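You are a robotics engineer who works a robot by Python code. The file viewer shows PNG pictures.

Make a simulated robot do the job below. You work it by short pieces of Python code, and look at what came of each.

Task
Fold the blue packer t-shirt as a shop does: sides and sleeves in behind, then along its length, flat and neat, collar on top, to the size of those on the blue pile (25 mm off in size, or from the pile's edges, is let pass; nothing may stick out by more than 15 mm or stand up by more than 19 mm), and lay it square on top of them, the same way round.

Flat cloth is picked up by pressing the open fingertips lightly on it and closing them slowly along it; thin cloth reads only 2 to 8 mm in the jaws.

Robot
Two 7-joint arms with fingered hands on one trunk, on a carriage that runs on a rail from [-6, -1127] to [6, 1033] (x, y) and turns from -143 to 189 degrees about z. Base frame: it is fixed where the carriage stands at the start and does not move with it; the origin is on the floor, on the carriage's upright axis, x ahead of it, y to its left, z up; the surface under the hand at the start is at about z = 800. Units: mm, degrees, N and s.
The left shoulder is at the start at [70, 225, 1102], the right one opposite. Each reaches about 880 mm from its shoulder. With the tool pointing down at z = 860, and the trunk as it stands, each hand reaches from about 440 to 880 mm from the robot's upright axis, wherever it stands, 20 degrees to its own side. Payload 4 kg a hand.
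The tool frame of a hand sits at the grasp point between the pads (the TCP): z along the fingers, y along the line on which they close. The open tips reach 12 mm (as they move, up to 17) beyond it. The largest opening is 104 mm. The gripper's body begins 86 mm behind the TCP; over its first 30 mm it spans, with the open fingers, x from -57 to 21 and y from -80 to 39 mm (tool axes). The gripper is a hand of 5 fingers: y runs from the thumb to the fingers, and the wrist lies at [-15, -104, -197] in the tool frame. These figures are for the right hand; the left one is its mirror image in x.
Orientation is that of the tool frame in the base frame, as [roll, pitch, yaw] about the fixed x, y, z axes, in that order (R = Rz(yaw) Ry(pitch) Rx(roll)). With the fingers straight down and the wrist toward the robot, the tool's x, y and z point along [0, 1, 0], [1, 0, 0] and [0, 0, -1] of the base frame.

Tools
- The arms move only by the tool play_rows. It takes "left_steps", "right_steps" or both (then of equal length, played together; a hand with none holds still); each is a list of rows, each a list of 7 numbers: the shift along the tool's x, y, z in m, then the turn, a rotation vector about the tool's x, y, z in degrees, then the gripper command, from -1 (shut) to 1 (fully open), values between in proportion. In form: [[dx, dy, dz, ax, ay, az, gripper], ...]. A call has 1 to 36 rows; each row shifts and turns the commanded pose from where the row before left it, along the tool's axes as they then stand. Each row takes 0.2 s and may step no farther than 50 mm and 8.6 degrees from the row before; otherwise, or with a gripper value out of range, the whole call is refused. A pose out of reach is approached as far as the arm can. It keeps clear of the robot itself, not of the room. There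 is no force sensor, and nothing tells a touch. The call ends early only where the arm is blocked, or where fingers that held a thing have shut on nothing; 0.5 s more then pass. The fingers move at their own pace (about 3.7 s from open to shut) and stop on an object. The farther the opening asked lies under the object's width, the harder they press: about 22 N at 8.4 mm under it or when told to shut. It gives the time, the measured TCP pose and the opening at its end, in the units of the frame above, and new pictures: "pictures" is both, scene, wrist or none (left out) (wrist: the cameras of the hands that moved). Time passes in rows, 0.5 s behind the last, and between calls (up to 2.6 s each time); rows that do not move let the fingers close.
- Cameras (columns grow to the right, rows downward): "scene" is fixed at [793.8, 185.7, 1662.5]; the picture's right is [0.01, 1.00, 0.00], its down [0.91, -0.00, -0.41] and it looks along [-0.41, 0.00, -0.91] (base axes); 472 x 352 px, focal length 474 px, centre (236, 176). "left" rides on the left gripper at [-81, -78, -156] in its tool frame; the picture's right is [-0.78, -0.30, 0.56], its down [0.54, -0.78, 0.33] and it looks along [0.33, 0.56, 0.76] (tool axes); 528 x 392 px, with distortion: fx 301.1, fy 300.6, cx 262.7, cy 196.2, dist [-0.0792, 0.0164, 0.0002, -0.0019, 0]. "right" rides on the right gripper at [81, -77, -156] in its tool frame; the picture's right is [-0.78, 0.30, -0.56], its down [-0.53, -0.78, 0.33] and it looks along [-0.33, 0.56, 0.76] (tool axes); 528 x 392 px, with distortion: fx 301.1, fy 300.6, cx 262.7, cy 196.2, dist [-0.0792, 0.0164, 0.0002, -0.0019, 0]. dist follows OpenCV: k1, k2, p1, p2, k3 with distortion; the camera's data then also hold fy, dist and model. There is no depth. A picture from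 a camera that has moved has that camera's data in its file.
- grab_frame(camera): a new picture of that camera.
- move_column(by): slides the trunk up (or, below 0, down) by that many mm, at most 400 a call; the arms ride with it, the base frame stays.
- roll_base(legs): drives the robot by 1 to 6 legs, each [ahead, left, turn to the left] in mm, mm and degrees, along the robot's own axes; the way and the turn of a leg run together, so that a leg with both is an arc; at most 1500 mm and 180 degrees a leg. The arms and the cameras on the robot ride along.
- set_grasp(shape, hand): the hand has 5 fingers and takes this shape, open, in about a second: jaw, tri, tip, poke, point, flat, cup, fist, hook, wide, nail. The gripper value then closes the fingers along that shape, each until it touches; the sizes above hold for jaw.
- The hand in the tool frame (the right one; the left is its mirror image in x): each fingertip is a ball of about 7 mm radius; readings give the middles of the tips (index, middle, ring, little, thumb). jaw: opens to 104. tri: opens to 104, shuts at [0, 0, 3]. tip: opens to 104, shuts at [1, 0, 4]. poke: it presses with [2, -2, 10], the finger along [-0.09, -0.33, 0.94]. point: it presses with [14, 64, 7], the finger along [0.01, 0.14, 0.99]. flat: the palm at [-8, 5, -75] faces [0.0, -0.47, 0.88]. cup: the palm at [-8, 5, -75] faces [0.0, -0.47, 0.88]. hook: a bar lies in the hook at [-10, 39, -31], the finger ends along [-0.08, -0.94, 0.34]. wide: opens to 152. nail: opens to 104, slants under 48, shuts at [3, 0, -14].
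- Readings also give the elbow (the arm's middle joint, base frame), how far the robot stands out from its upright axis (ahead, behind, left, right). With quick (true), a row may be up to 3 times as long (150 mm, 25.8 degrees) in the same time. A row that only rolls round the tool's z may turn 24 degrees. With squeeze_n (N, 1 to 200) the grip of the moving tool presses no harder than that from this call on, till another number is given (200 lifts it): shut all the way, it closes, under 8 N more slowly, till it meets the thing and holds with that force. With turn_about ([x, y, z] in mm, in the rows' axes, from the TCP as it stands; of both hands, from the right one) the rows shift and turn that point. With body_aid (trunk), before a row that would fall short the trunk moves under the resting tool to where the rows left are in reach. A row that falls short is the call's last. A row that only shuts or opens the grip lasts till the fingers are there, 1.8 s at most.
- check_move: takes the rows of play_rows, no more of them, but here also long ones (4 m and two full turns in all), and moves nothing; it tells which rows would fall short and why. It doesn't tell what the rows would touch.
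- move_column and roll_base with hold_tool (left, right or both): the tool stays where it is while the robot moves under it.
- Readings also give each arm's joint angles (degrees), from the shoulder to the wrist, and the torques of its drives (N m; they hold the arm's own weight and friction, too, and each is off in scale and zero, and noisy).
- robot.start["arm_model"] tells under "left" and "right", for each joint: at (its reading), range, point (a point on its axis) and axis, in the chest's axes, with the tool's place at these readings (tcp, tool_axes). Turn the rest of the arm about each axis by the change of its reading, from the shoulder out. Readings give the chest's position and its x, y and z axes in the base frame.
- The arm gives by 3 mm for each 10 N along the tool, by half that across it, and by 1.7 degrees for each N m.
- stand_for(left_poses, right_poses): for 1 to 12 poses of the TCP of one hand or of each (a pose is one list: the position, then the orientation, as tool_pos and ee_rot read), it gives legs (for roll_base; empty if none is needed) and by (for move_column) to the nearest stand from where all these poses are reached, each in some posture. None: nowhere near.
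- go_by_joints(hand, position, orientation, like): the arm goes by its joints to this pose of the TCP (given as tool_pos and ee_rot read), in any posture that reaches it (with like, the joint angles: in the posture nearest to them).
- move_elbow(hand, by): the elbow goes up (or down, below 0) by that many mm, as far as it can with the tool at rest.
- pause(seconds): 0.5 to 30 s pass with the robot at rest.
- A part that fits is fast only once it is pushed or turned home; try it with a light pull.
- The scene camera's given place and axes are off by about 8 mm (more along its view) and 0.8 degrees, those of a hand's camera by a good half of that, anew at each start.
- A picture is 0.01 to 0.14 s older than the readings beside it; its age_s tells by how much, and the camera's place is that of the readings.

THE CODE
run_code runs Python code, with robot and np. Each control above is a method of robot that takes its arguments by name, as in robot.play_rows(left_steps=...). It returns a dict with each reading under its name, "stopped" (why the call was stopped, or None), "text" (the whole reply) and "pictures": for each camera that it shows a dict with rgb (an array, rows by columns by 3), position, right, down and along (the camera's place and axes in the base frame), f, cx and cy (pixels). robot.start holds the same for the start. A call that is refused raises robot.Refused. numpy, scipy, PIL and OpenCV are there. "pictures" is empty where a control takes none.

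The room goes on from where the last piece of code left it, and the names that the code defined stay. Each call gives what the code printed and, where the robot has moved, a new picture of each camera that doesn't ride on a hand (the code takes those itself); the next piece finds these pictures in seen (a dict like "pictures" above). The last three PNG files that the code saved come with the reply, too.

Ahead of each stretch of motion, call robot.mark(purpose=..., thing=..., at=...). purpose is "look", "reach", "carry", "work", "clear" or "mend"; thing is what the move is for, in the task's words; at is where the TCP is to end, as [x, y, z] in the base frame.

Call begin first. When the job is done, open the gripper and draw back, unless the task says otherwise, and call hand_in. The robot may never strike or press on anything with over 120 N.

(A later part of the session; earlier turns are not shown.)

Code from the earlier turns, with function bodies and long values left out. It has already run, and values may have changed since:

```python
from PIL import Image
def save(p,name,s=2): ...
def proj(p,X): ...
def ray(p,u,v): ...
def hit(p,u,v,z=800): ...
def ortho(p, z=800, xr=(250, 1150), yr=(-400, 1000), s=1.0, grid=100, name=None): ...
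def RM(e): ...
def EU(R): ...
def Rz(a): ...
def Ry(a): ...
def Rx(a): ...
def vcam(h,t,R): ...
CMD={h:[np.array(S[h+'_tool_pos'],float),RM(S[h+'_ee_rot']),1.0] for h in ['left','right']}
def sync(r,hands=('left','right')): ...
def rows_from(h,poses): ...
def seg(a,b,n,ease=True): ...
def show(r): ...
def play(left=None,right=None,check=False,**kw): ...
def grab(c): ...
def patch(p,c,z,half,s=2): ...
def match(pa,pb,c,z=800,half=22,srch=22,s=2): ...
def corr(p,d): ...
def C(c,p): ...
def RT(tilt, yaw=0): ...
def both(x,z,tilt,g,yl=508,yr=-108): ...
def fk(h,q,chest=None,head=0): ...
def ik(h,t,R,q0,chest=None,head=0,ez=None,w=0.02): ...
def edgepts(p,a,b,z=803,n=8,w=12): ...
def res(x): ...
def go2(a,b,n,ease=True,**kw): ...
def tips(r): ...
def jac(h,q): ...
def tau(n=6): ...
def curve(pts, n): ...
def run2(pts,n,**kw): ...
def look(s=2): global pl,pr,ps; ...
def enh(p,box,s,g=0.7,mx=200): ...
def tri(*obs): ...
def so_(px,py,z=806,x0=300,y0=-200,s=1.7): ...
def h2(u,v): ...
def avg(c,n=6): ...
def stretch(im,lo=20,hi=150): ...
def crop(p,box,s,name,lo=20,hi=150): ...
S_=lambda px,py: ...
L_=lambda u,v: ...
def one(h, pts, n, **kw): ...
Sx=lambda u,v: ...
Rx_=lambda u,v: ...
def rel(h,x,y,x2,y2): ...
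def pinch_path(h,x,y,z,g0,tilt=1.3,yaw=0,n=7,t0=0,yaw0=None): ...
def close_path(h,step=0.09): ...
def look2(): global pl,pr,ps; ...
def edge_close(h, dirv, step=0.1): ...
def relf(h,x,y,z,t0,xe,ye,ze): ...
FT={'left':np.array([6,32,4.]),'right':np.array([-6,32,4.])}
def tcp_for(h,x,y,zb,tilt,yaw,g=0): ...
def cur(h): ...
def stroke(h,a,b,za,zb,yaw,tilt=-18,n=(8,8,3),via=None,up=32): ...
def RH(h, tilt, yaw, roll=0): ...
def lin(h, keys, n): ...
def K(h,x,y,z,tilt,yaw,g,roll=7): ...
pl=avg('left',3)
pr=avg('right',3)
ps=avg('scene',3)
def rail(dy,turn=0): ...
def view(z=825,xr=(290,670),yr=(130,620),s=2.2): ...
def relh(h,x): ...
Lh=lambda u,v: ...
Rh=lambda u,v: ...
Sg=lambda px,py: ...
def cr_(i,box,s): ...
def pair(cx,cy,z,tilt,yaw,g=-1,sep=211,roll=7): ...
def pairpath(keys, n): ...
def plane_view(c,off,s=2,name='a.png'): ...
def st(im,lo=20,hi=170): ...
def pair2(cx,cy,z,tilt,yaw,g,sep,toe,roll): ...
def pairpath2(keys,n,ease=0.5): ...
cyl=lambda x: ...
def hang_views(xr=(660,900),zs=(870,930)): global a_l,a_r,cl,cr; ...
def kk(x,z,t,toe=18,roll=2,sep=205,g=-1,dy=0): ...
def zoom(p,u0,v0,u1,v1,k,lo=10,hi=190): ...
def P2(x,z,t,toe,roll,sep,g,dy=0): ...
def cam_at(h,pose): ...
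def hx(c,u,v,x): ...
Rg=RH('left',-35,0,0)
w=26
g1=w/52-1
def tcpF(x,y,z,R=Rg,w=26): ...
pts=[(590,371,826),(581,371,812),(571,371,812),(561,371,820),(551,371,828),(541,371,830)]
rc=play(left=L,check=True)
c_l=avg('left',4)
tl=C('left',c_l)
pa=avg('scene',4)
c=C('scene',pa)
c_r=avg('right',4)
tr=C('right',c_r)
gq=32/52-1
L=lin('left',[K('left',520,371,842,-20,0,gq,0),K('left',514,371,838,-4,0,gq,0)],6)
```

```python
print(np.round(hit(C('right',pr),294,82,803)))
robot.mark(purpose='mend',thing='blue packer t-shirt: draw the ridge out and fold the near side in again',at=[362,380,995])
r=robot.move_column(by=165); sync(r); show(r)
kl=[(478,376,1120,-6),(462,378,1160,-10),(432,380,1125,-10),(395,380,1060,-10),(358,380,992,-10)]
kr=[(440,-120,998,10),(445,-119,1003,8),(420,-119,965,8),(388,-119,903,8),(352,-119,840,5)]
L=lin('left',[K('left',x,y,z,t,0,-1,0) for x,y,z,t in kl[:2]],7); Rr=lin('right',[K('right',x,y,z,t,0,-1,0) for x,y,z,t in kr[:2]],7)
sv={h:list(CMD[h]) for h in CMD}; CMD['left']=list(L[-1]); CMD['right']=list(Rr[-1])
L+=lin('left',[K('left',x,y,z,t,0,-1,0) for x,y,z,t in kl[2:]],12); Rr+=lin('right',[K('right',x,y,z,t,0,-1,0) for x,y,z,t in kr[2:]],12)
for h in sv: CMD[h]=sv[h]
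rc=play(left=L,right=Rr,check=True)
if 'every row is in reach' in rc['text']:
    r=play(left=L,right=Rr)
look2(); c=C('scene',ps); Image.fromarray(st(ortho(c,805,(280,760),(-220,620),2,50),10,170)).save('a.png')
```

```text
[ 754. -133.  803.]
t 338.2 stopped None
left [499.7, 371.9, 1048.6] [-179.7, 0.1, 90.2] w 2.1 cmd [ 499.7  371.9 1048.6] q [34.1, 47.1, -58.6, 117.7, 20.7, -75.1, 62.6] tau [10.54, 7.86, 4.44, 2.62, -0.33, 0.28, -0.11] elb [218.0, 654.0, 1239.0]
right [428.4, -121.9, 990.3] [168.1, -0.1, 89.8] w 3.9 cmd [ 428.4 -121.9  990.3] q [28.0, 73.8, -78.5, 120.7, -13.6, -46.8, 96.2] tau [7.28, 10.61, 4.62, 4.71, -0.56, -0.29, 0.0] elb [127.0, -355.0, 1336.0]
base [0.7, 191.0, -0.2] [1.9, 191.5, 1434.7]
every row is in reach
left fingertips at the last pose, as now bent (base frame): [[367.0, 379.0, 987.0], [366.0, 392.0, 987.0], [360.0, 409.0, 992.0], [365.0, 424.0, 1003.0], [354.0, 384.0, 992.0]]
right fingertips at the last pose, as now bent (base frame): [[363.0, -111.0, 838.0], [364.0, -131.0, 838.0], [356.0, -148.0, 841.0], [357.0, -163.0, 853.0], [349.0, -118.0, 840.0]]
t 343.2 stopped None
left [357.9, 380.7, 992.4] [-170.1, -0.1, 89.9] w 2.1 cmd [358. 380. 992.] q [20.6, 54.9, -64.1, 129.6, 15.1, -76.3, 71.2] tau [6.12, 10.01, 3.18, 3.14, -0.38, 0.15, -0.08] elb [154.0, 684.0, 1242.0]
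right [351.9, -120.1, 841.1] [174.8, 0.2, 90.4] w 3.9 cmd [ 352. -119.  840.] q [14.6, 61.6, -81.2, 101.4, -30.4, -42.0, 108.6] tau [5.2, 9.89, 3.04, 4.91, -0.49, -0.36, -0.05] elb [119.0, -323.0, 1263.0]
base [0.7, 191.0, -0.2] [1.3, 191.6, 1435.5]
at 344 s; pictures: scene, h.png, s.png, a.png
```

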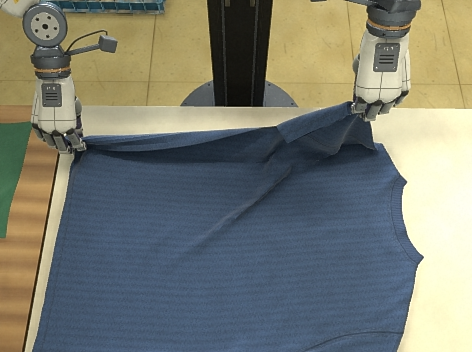

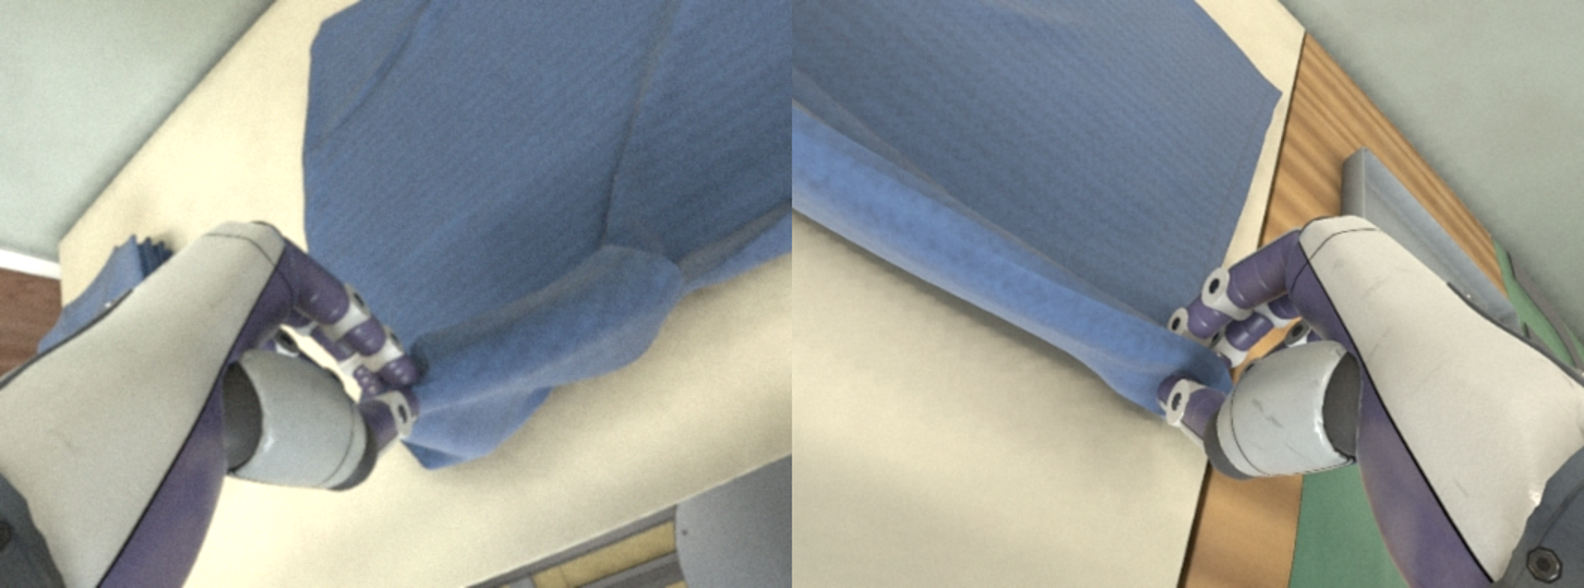

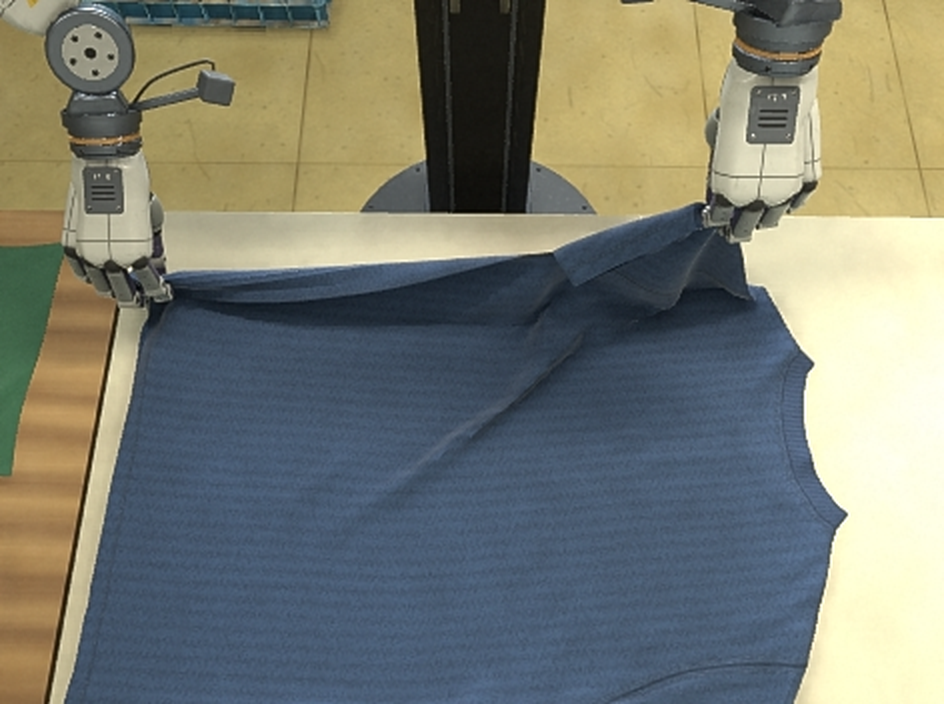

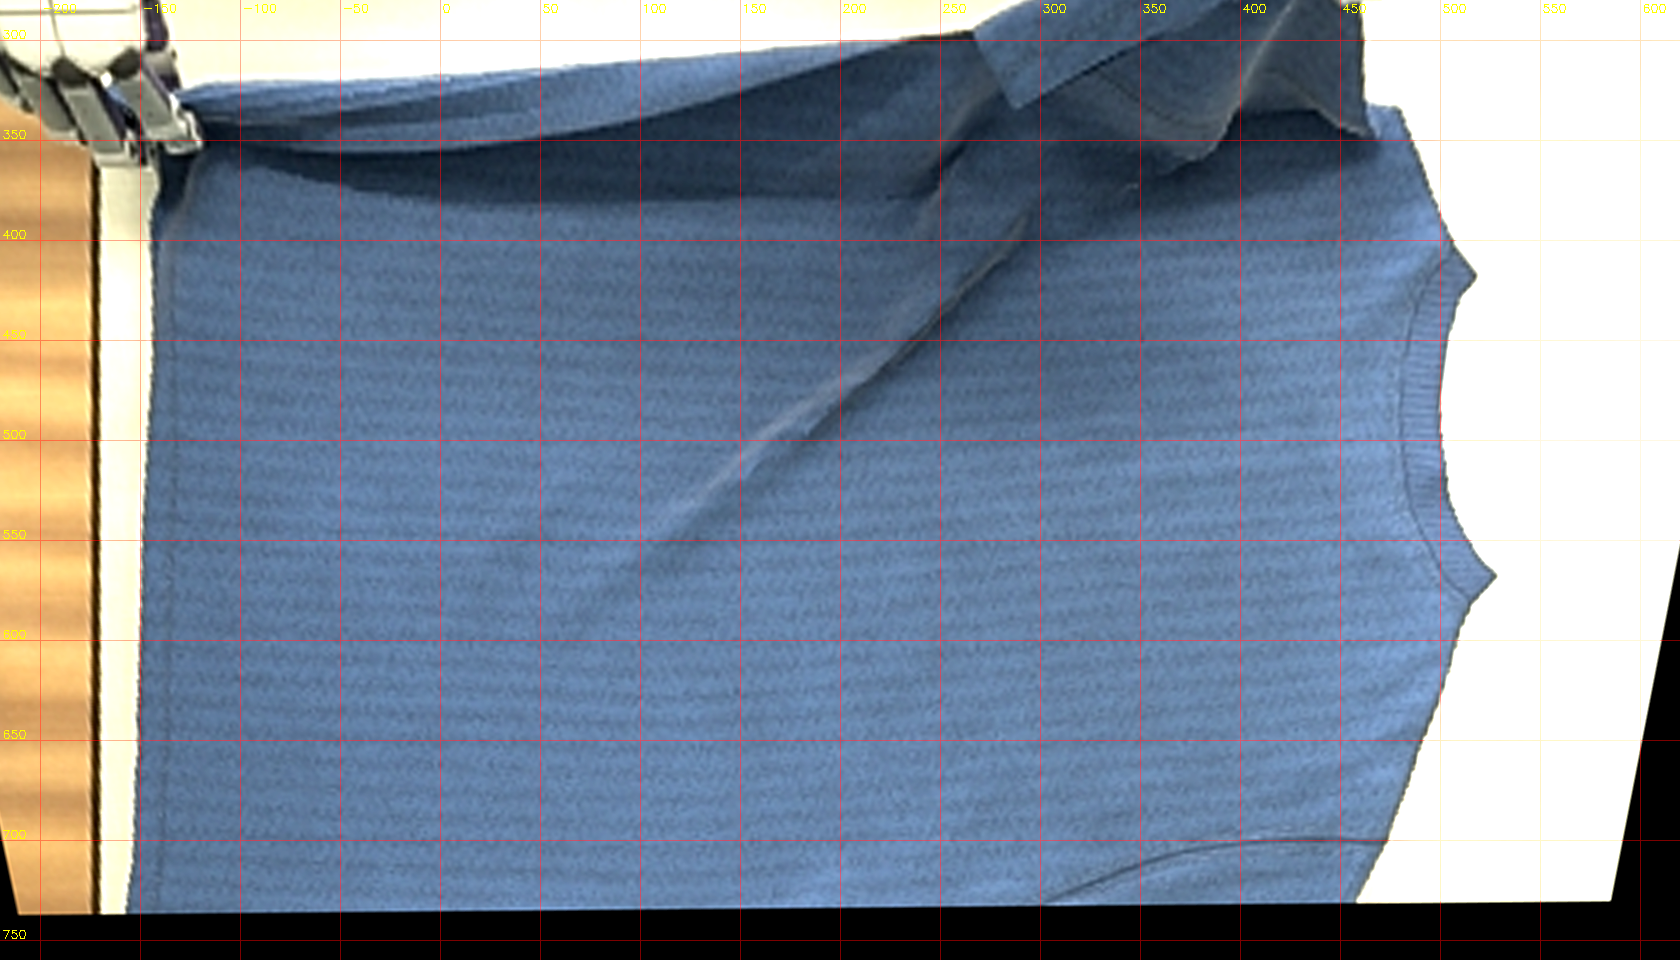

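```python
L=[K('left',358,380-2*i,992-i,-10,0,-1,0) for i in range(1,5)]
Rr=lin('right',[K('right',339,-132,828,3,0,-1,0)],4)
sv={h:list(CMD[h]) for h in CMD}; CMD['left']=list(L[-1]); CMD['right']=list(Rr[-1])
L+=lin('left',[K('left',425,364,962,-6,0,-1,0),K('left',495,356,896,-3,0,-1,0),K('left',549,350,828,0,0,-1,0)],16)
Rr+=lin('right',[K('right',360,-132,866,-3,0,-1,0),K('right',402,-132,868,-10,0,-1,0),K('right',428,-132,834,-15,0,-1,0)],16)
for h in sv: CMD[h]=sv[h]
rc=play(left=L,right=Rr,check=True)
if 'every row is in reach' in rc['text']:
    robot.mark(purpose='mend',thing='blue packer t-shirt: fold the near side and sleeve in again',at=[549,350,828])
    r=play(left=L,right=Rr)
look2(); c=C('scene',ps); Image.fromarray(st(ortho(c,808,(280,760),(-220,620),2,50),10,170)).save('s.png')
```

```text
every row is in reach
left fingertips at the last pose, as now bent (base frame): [[559.0, 348.0, 826.0], [559.0, 361.0, 826.0], [552.0, 378.0, 830.0], [555.0, 393.0, 842.0], [546.0, 353.0, 829.0]]
right fingertips at the last pose, as now bent (base frame): [[437.0, -124.0, 829.0], [438.0, -144.0, 828.0], [432.0, -161.0, 834.0], [437.0, -176.0, 845.0], [425.0, -131.0, 835.0]]
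t 348.8 stopped None
left [549.4, 350.7, 829.6] [179.8, -0.2, 89.6] w 2.1 cmd [549. 350. 828.] q [28.3, 27.2, -65.2, 72.7, 4.1, -44.3, 64.8] tau [10.81, 4.67, 3.17, 2.78, -0.33, 0.26, -0.08] elb [227.0, 556.0, 1166.0]
right [428.8, -132.3, 835.5] [-165.4, 0.2, 90.3] w 3.2 cmd [ 428. -132.  834.] q [40.2, 55.3, -92.1, 87.9, 28.3, -35.7, 67.2] tau [9.74, 8.0, 4.24, 3.4, -0.35, 0.05, 0.06] elb [206.0, -302.0, 1274.0]
base [0.7, 191.0, -0.2] [1.3, 191.7, 1435.2]
at 349 s; pictures: scene, h.png, s.png
```

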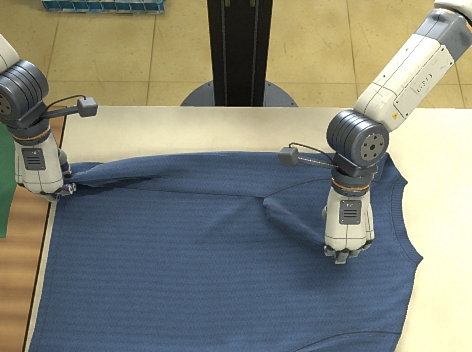

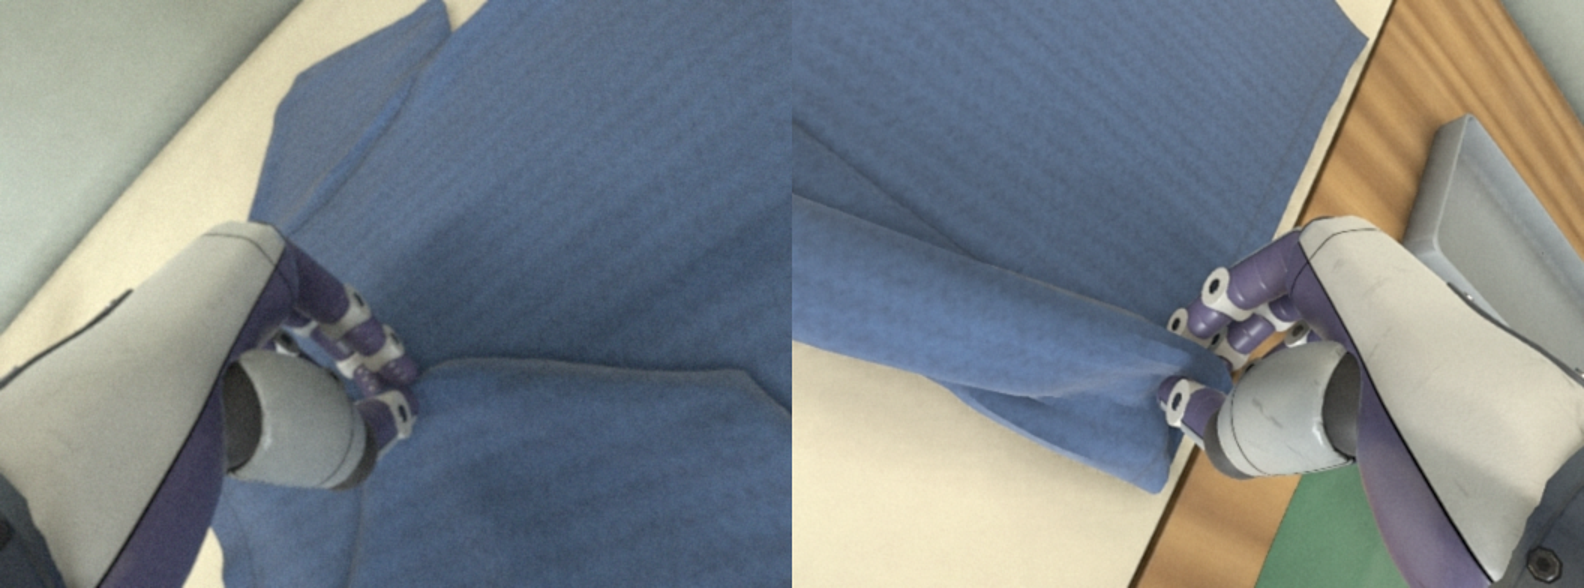

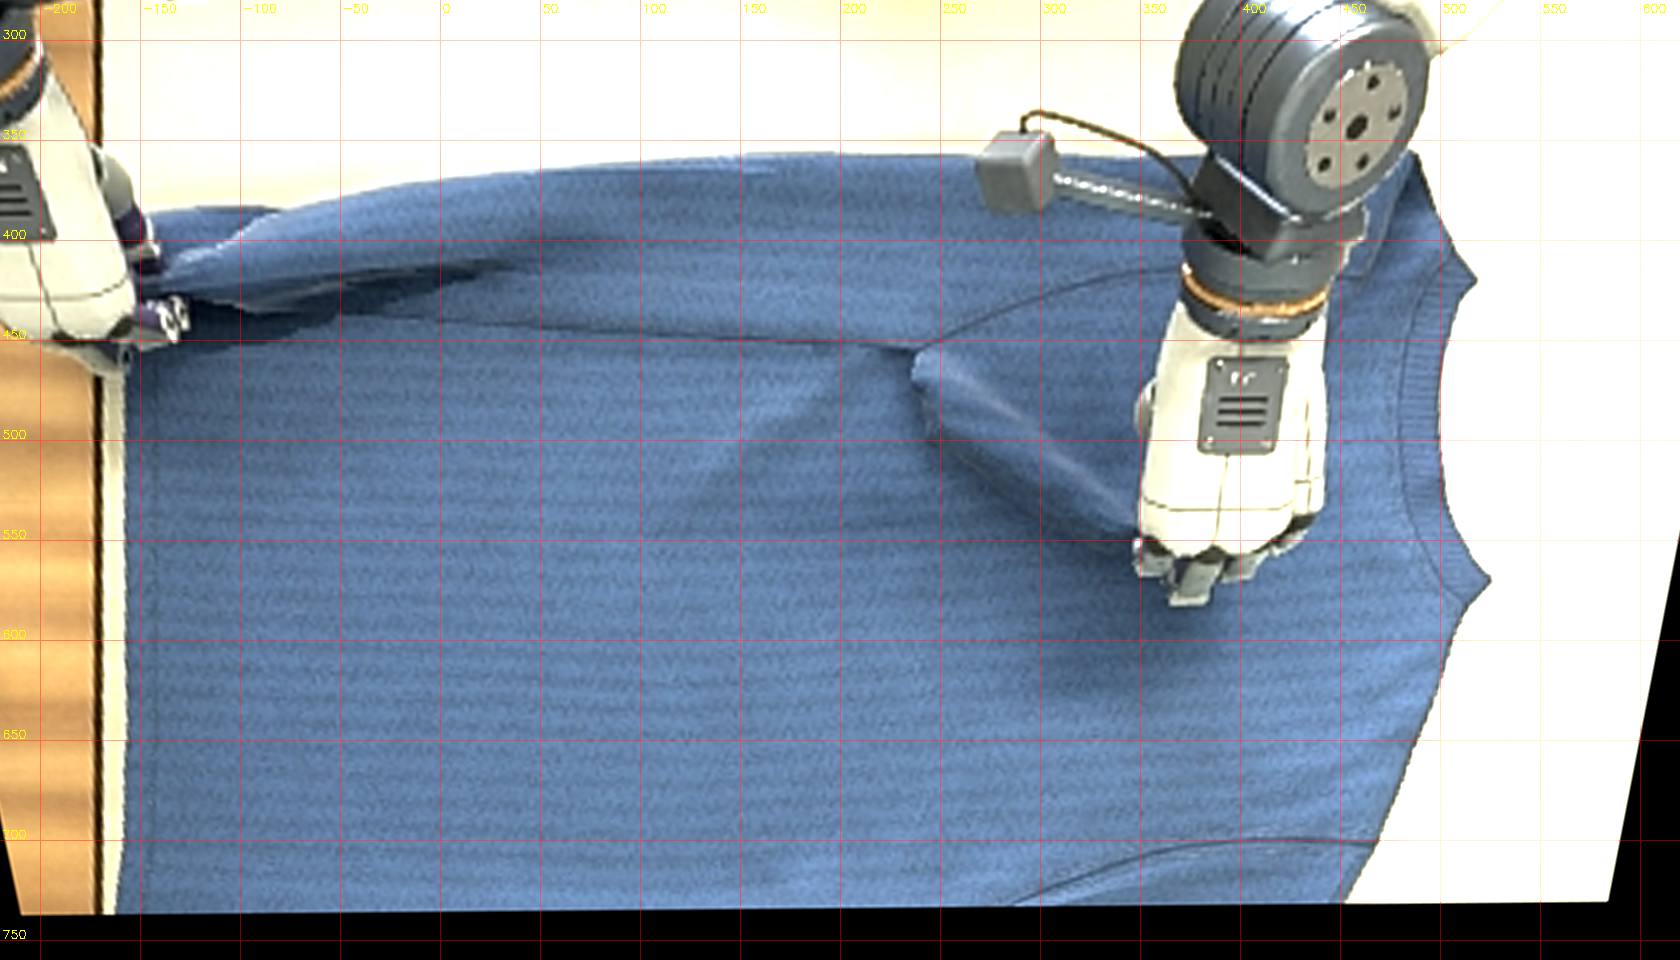

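```python
print('far hem corner',np.round(hit(C('right',pr),384,26,803)))
L=[K('left',x,351,z,0,0,g,0) for x,z,g in [(552,826,-1),(555,824,-1),(556,823,-1),(556,823,-0.85),(557,824,-0.72),(559,826,-0.6),(561,832,-0.5),(564,842,-0.4)]]
Rr=[K('right',x,-132,z,-15,0,g,0) for x,z,g in [(429,831,-1),(430,828,-1),(431,826,-1),(432,826,-0.85),(434,827,-0.72),(437,829,-0.6),(441,834,-0.5),(446,844,-0.4)]]
sv={h:list(CMD[h]) for h in CMD}; CMD['left']=list(L[-1]); CMD['right']=list(Rr[-1])
L+=lin('left',[K('left',590,351,885,3,0,-0.2,0),K('left',670,352,905,8,0,0,0)],9)
Rr+=lin('right',[K('right',490,-132,885,-8,0,-0.2,0),K('right',620,-132,905,0,0,0,0)],9)
for h in sv: CMD[h]=sv[h]
rc=play(left=L,right=Rr,check=True)
if 'every row is in reach' in rc['text']:
    robot.mark(purpose='reach',thing='blue packer t-shirt: far sleeve and far hem corner',at=[670,352,905])
    r=play(left=L,right=Rr)
look2(); c=C('scene',ps); Image.fromarray(st(ortho(c,808,(280,760),(-220,620),2,50),10,170)).save('s.png')
cl=C('left',pl); cr=C('right',pr)
Image.fromarray(np.hstack([st(ortho(cr,803,(600,920),(-220,100),2.4,50),10,170),st(ortho(cl,803,(600,920),(180,500),2.4,50),10,170)])).save('a.png')
```

```text
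far hem corner [ 743. -166.  803.]
every row is in reach
left fingertips at the last pose, as now bent (base frame): [[681.0, 349.0, 905.0], [680.0, 362.0, 904.0], [672.0, 379.0, 907.0], [673.0, 394.0, 920.0], [666.0, 354.0, 906.0]]
right fingertips at the last pose, as now bent (base frame): [[630.0, -123.0, 903.0], [630.0, -144.0, 903.0], [624.0, -160.0, 907.0], [626.0, -175.0, 919.0], [617.0, -131.0, 906.0]]
t 352.6 stopped None
left [670.4, 351.0, 907.2] [171.6, -0.2, 89.5] w 50.6 cmd [670. 352. 905.] q [40.6, 23.0, -64.4, 63.0, 8.4, -40.3, 59.7] tau [13.86, 3.47, 3.65, 2.6, -0.31, 0.39, -0.07] elb [287.0, 532.0, 1198.0]
right [620.5, -131.6, 906.5] [179.8, 0.2, 90.3] w 51.5 cmd [ 620. -132.  905.] q [53.3, 44.9, -90.0, 69.4, 35.0, -29.0, 58.0] tau [15.05, 5.76, 5.43, 2.21, -0.34, 0.45, 0.06] elb [275.0, -260.0, 1283.0]
base [0.7, 191.0, -0.2] [1.6, 191.6, 1434.9]
at 353 s; pictures: scene, h.png, s.png, a.png
```

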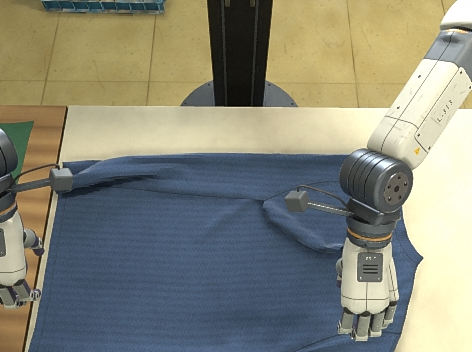

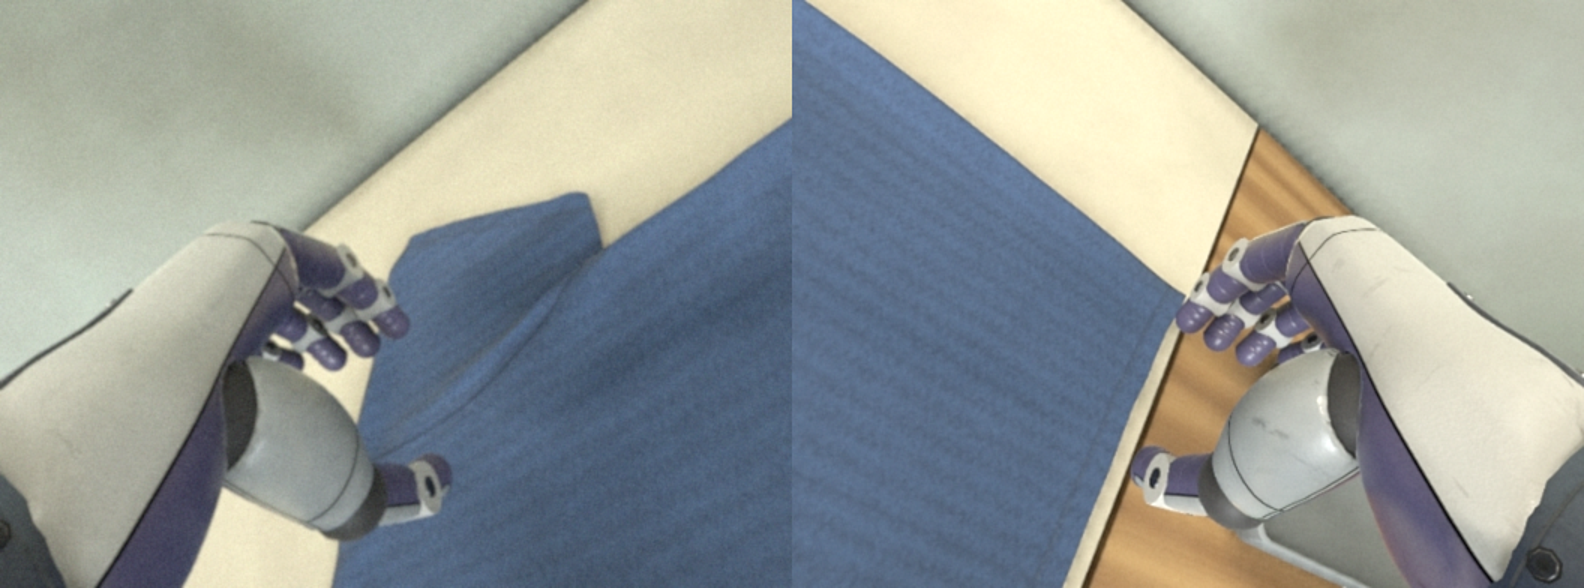

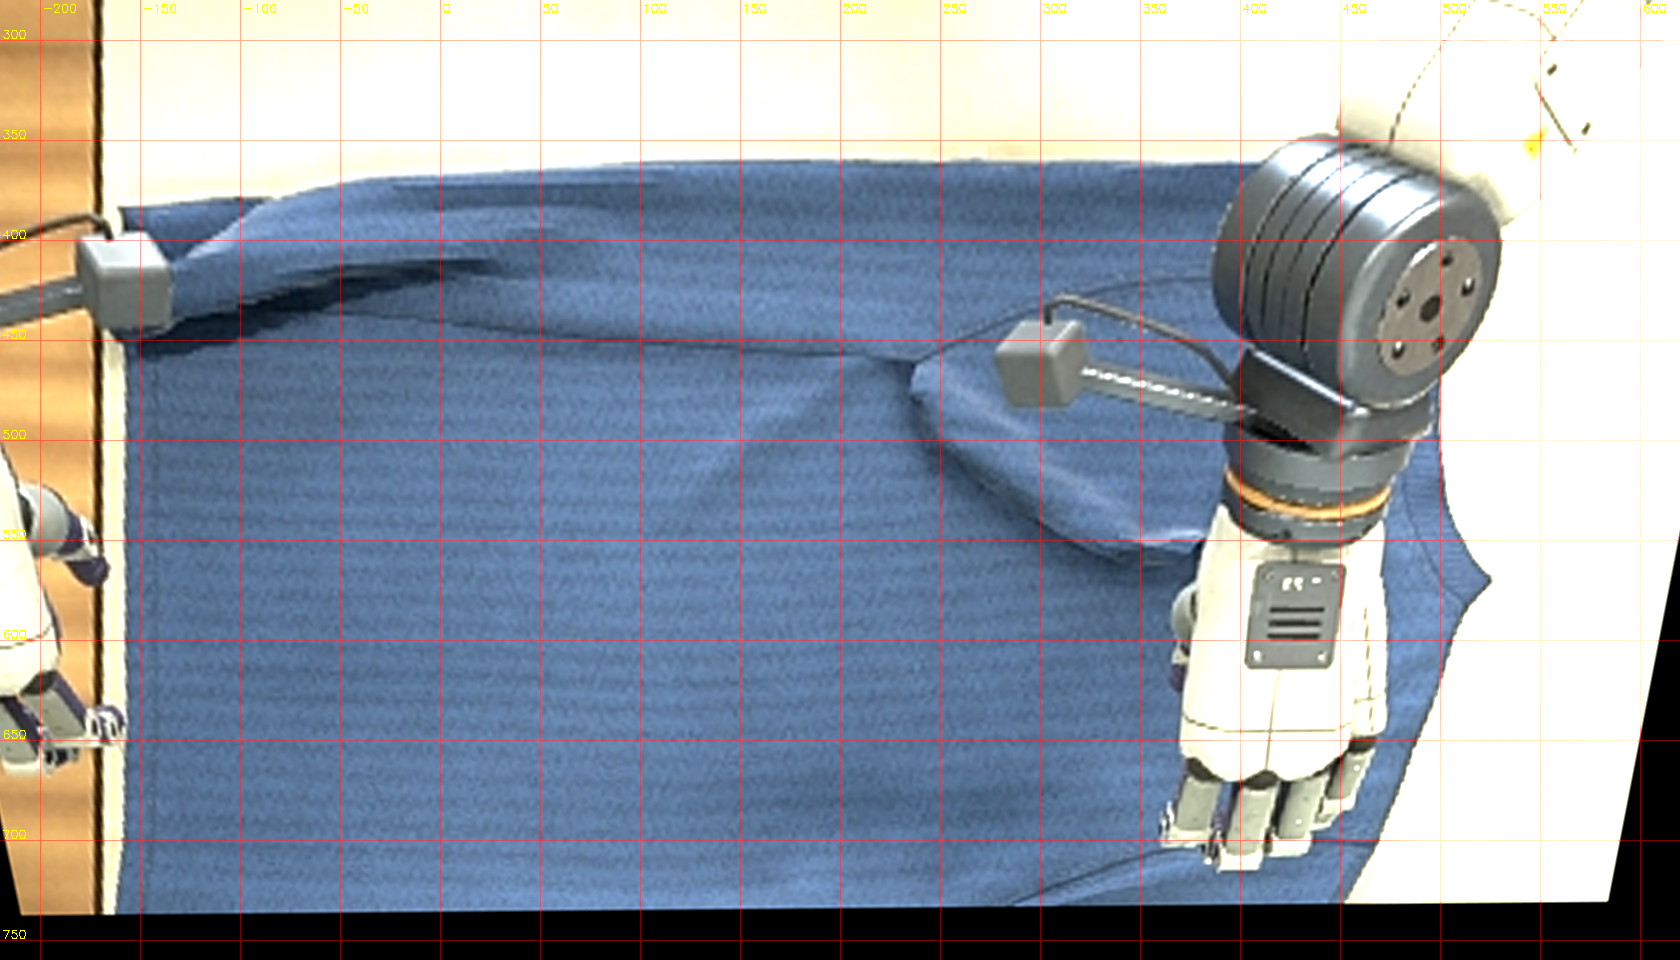

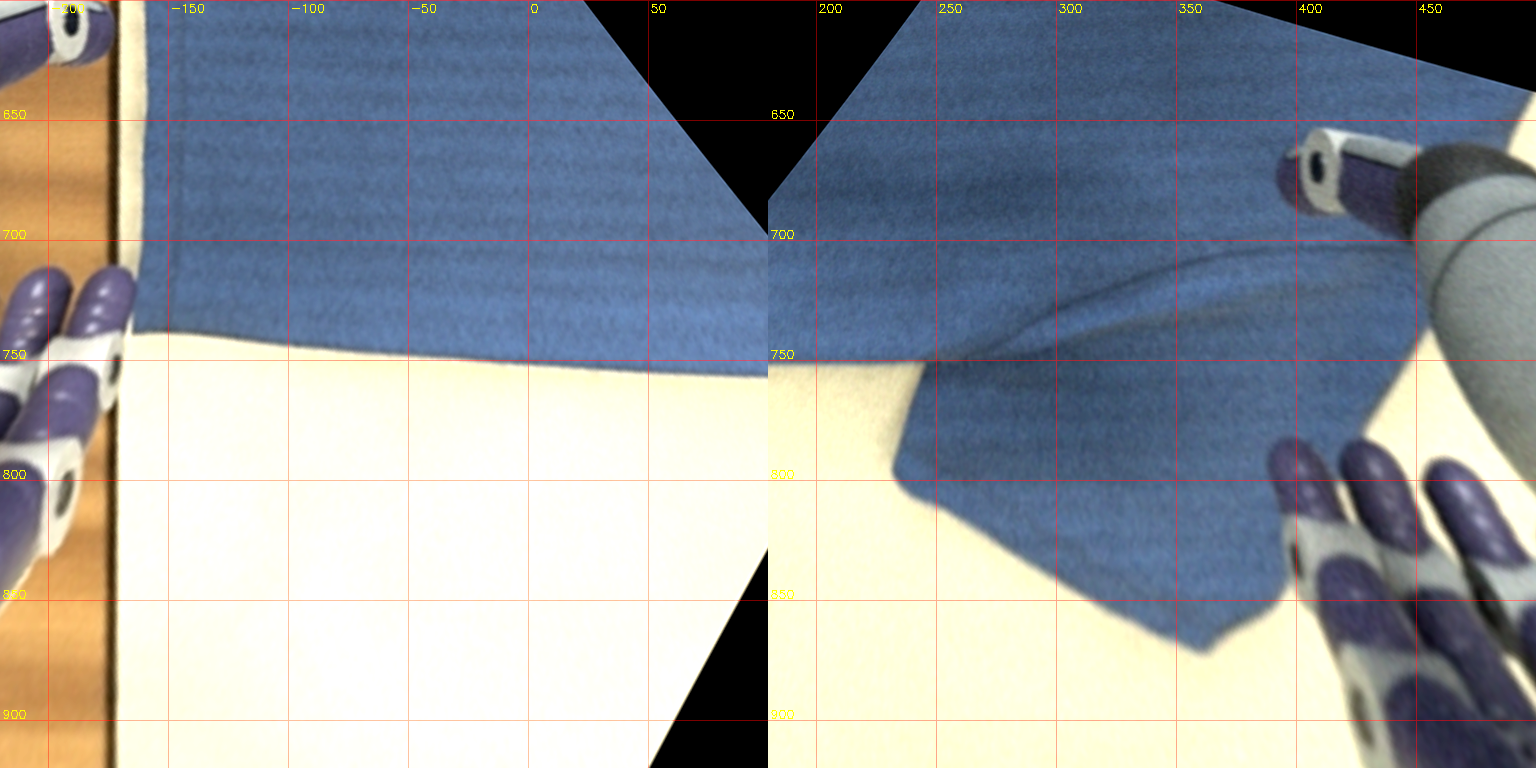

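```python
print(FT)
L=one('left',[cur('left'),[560,335,900,-8,-12,0],tcp_for('left',490,335,862,-18,-25)],9)
Rr=one('right',[cur('right'),[480,-125,915,-10,0,0],tcp_for('right',392,-128,872,-18,0)],9)
rc=play(left=L,right=Rr,check=True)
if 'every row is in reach' in rc['text']:
    robot.mark(purpose='work',thing='blue packer t-shirt: smooth the near flap and sleeve',at=[float(v) for v in L[-1][0]])
    r=play(left=L,right=Rr)
look2(); c=C('scene',ps); cl=C('left',pl); cr=C('right',pr)
Image.fromarray(np.vstack([np.hstack([st(ortho(cc,812,(350,550),(-180,120),2.6,50),10,170) for cc in (cr,c)]),np.hstack([st(ortho(cc,812,(420,620),(180,480),2.6,50),10,170) for cc in (cl,c)])])).save('s.png')
```

```text
{'left': array([ 6., 32.,  4.]), 'right': array([-6., 32.,  4.])}
every row is in reach
left fingertips at the last pose, as now bent (base frame): [[485.0, 324.0, 870.0], [493.0, 339.0, 870.0], [502.0, 354.0, 874.0], [514.0, 365.0, 884.0], [432.0, 356.0, 891.0]]
right fingertips at the last pose, as now bent (base frame): [[393.0, -117.0, 880.0], [393.0, -134.0, 880.0], [394.0, -151.0, 884.0], [400.0, -166.0, 895.0], [330.0, -123.0, 901.0]]
t 354.9 stopped None
left [461.2, 343.0, 883.2] [-162.2, -0.4, 64.8] w 50.6 cmd [461.  341.9 882.7] q [37.7, 37.8, -76.2, 90.9, 36.6, -55.7, 35.1] tau [11.47, 4.45, 3.88, 2.13, 0.03, 0.31, -0.16] elb [248.0, 609.0, 1216.0]
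right [362.6, -123.0, 893.8] [-162.1, 0.4, 90.2] w 51.5 cmd [ 362.8 -122.   892.7] q [41.9, 65.7, -94.5, 107.8, 26.9, -44.9, 71.7] tau [8.59, 8.19, 3.78, 3.47, -0.19, 0.1, -0.08] elb [175.0, -335.0, 1316.0]
base [0.7, 191.0, -0.2] [1.6, 191.7, 1435.1]
at 355 s; pictures: scene, h.png, s.png
```

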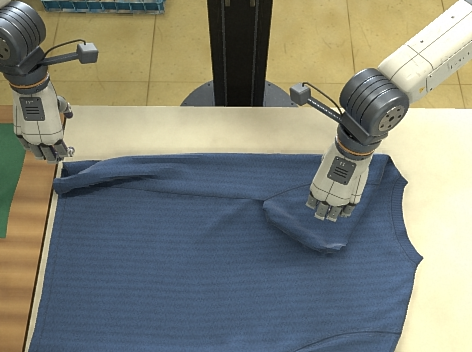

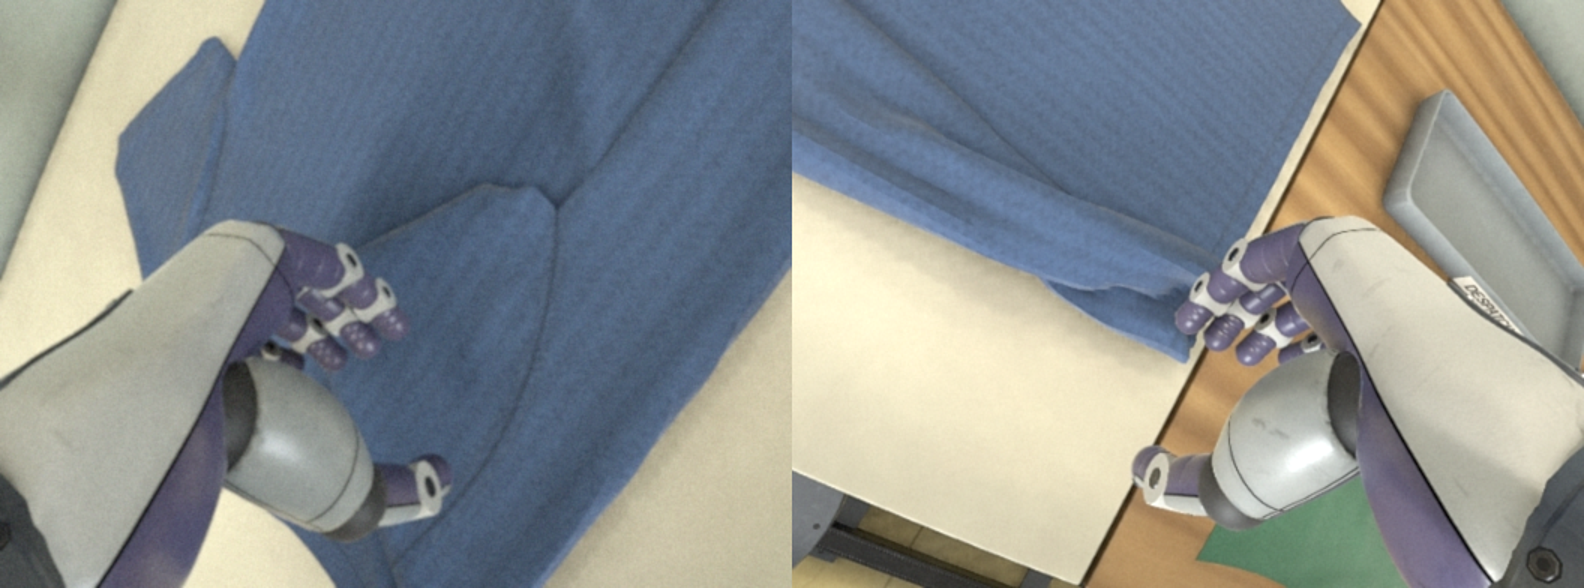

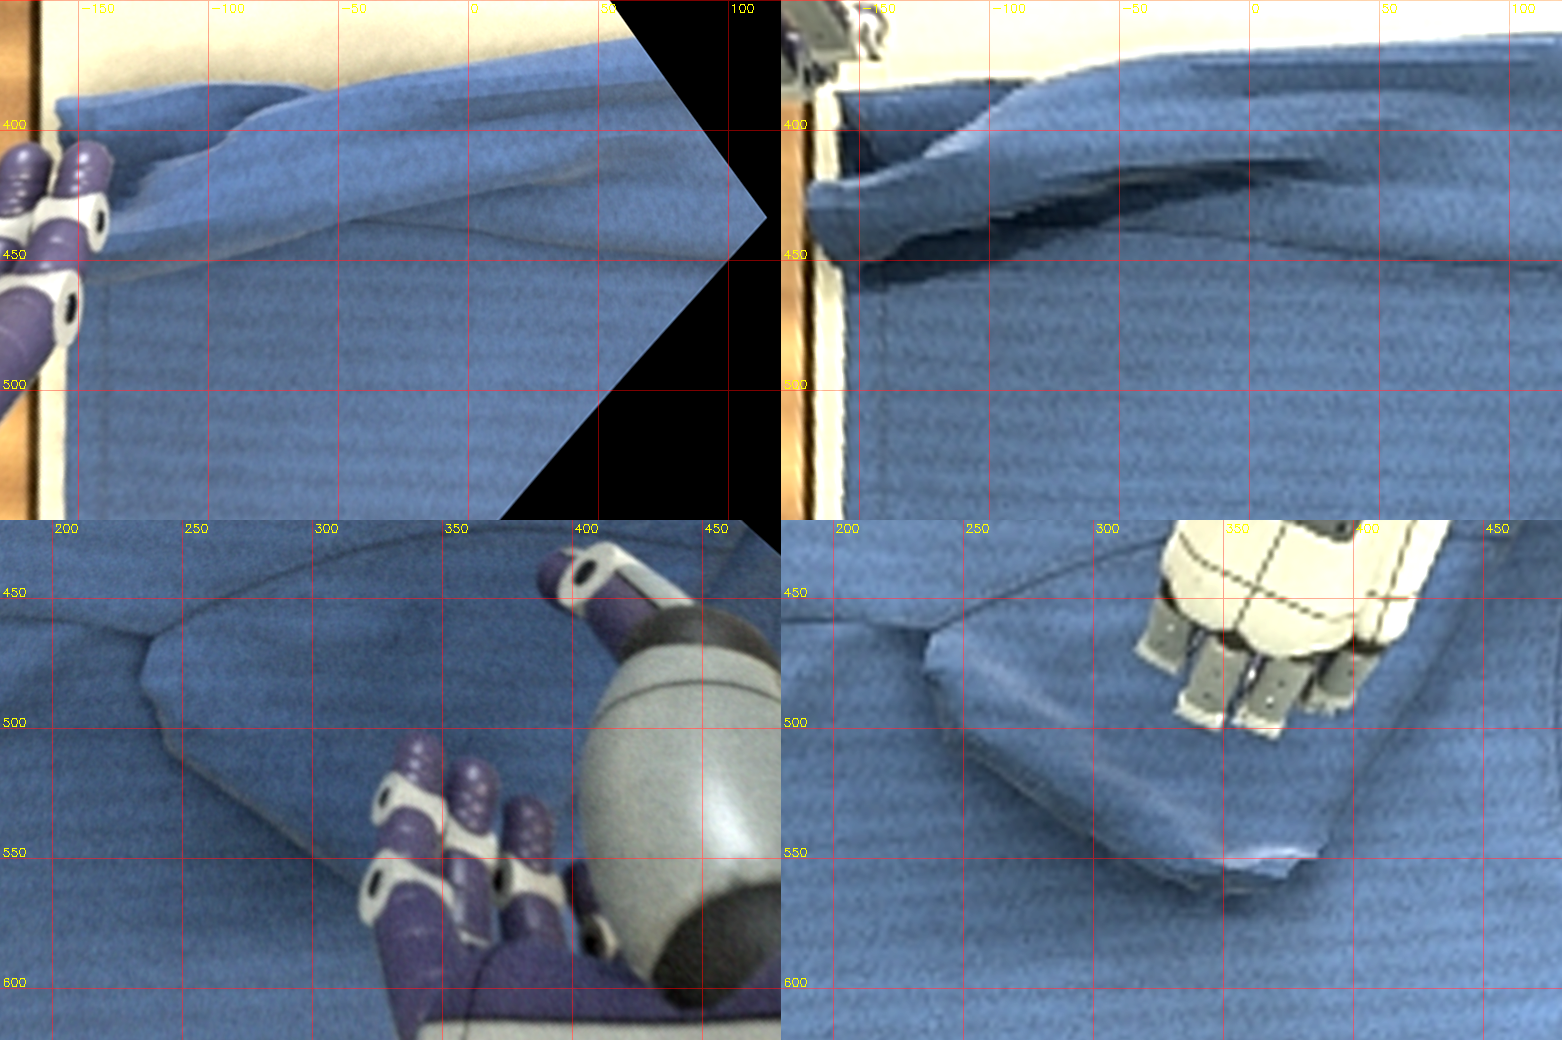

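```python
pl_=one('left',[cur('left'),tcp_for('left',560,358,846,-18,-12),tcp_for('left',560,358,812,-18,-12)],7)
pl_+=one('left',[tcp_for('left',560,358,812,-18,-12),tcp_for('left',515,366,812,-18,-12)],6)
pl_+=one('left',[tcp_for('left',515,366,812,-18,-12),tcp_for('left',505,360,850,-18,-18),tcp_for('left',520,310,858,-18,-28)],6)
Rr=lin('right',[K('right',420,-128,872,-6,0,0,0),K('right',436,-130,833,0,0,0,0)],7)
Rr+=[K('right',436,-130,833,0,0,g,0) for g in list(np.linspace(0,-1,10)[1:])+[-1,-1,-1]]
rc=play(left=pl_,right=Rr,check=True)
if 'every row is in reach' in rc['text']:
    robot.mark(purpose='work',thing='blue packer t-shirt: smooth the near flap and sleeve',at=[436,-130,833])
    r=play(left=pl_,right=Rr)
    r=play(right=lin('right',[K('right',455,-131,866,5,0,-1,0),K('right',492,-131,866,12,0,-1,0)],7))
def near_views():
    global c,cl,cr
    look2(); c=C('scene',ps); cl=C('left',pl); cr=C('right',pr)
    Image.fromarray(np.vstack([np.hstack([st(ortho(cc,812,(350,550),(-180,120),2.6,50),10,170) for cc in (cr,c)]),np.hstack([st(ortho(cc,812,(420,620),(180,480),2.6,50),10,170) for cc in (cl,c)])])).save('s.png')
near_views()
```

```text
every row is in reach
left fingertips at the last pose, as now bent (base frame): [[515.0, 299.0, 866.0], [524.0, 314.0, 866.0], [533.0, 328.0, 870.0], [545.0, 338.0, 880.0], [463.0, 334.0, 887.0]]
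right fingertips at the last pose, as now bent (base frame): [[469.0, -125.0, 830.0], [469.0, -142.0, 830.0], [469.0, -159.0, 834.0], [471.0, -174.0, 847.0], [402.0, -131.0, 831.0]]
t 359.2 stopped None
left [491.7, 318.3, 879.7] [-162.3, -0.4, 62.0] w 51.3 cmd [491.4 318.4 878.7] q [41.2, 32.0, -77.3, 83.3, 40.0, -54.6, 29.9] tau [12.09, 3.36, 4.05, 2.1, -0.06, 0.5, -0.11] elb [272.0, 580.0, 1213.0]
right [436.6, -130.8, 834.5] [-180.0, 0.1, 90.3] w 0.0 cmd [ 436. -130.  833.] q [29.7, 56.7, -85.3, 90.5, -6.1, -33.6, 92.2] tau [8.21, 8.26, 4.25, 3.58, -0.41, 0.01, -0.01] elb [173.0, -307.0, 1259.0]
base [0.7, 191.0, -0.2] [1.3, 191.6, 1434.7]
t 361.2 stopped None
left [492.1, 318.6, 879.7] [-162.3, -0.3, 62.0] w 51.3 cmd [491.4 318.4 878.7] q [41.2, 32.1, -77.2, 83.3, 40.0, -54.5, 30.0] tau [11.8, 2.93, 3.79, 2.05, 0.0, 0.49, -0.16] elb [272.0, 580.0, 1213.0]
right [492.5, -131.2, 867.4] [168.0, 0.3, 90.3] w 0.0 cmd [ 492. -131.  866.] q [26.8, 55.7, -78.2, 89.5, -22.7, -33.6, 101.9] tau [8.34, 8.28, 4.57, 3.31, -0.6, -0.27, 0.11] elb [168.0, -304.0, 1252.0]
base [0.7, 191.0, -0.2] [1.8, 191.7, 1435.1]
at 362 s; pictures: scene, h.png, s.png
```

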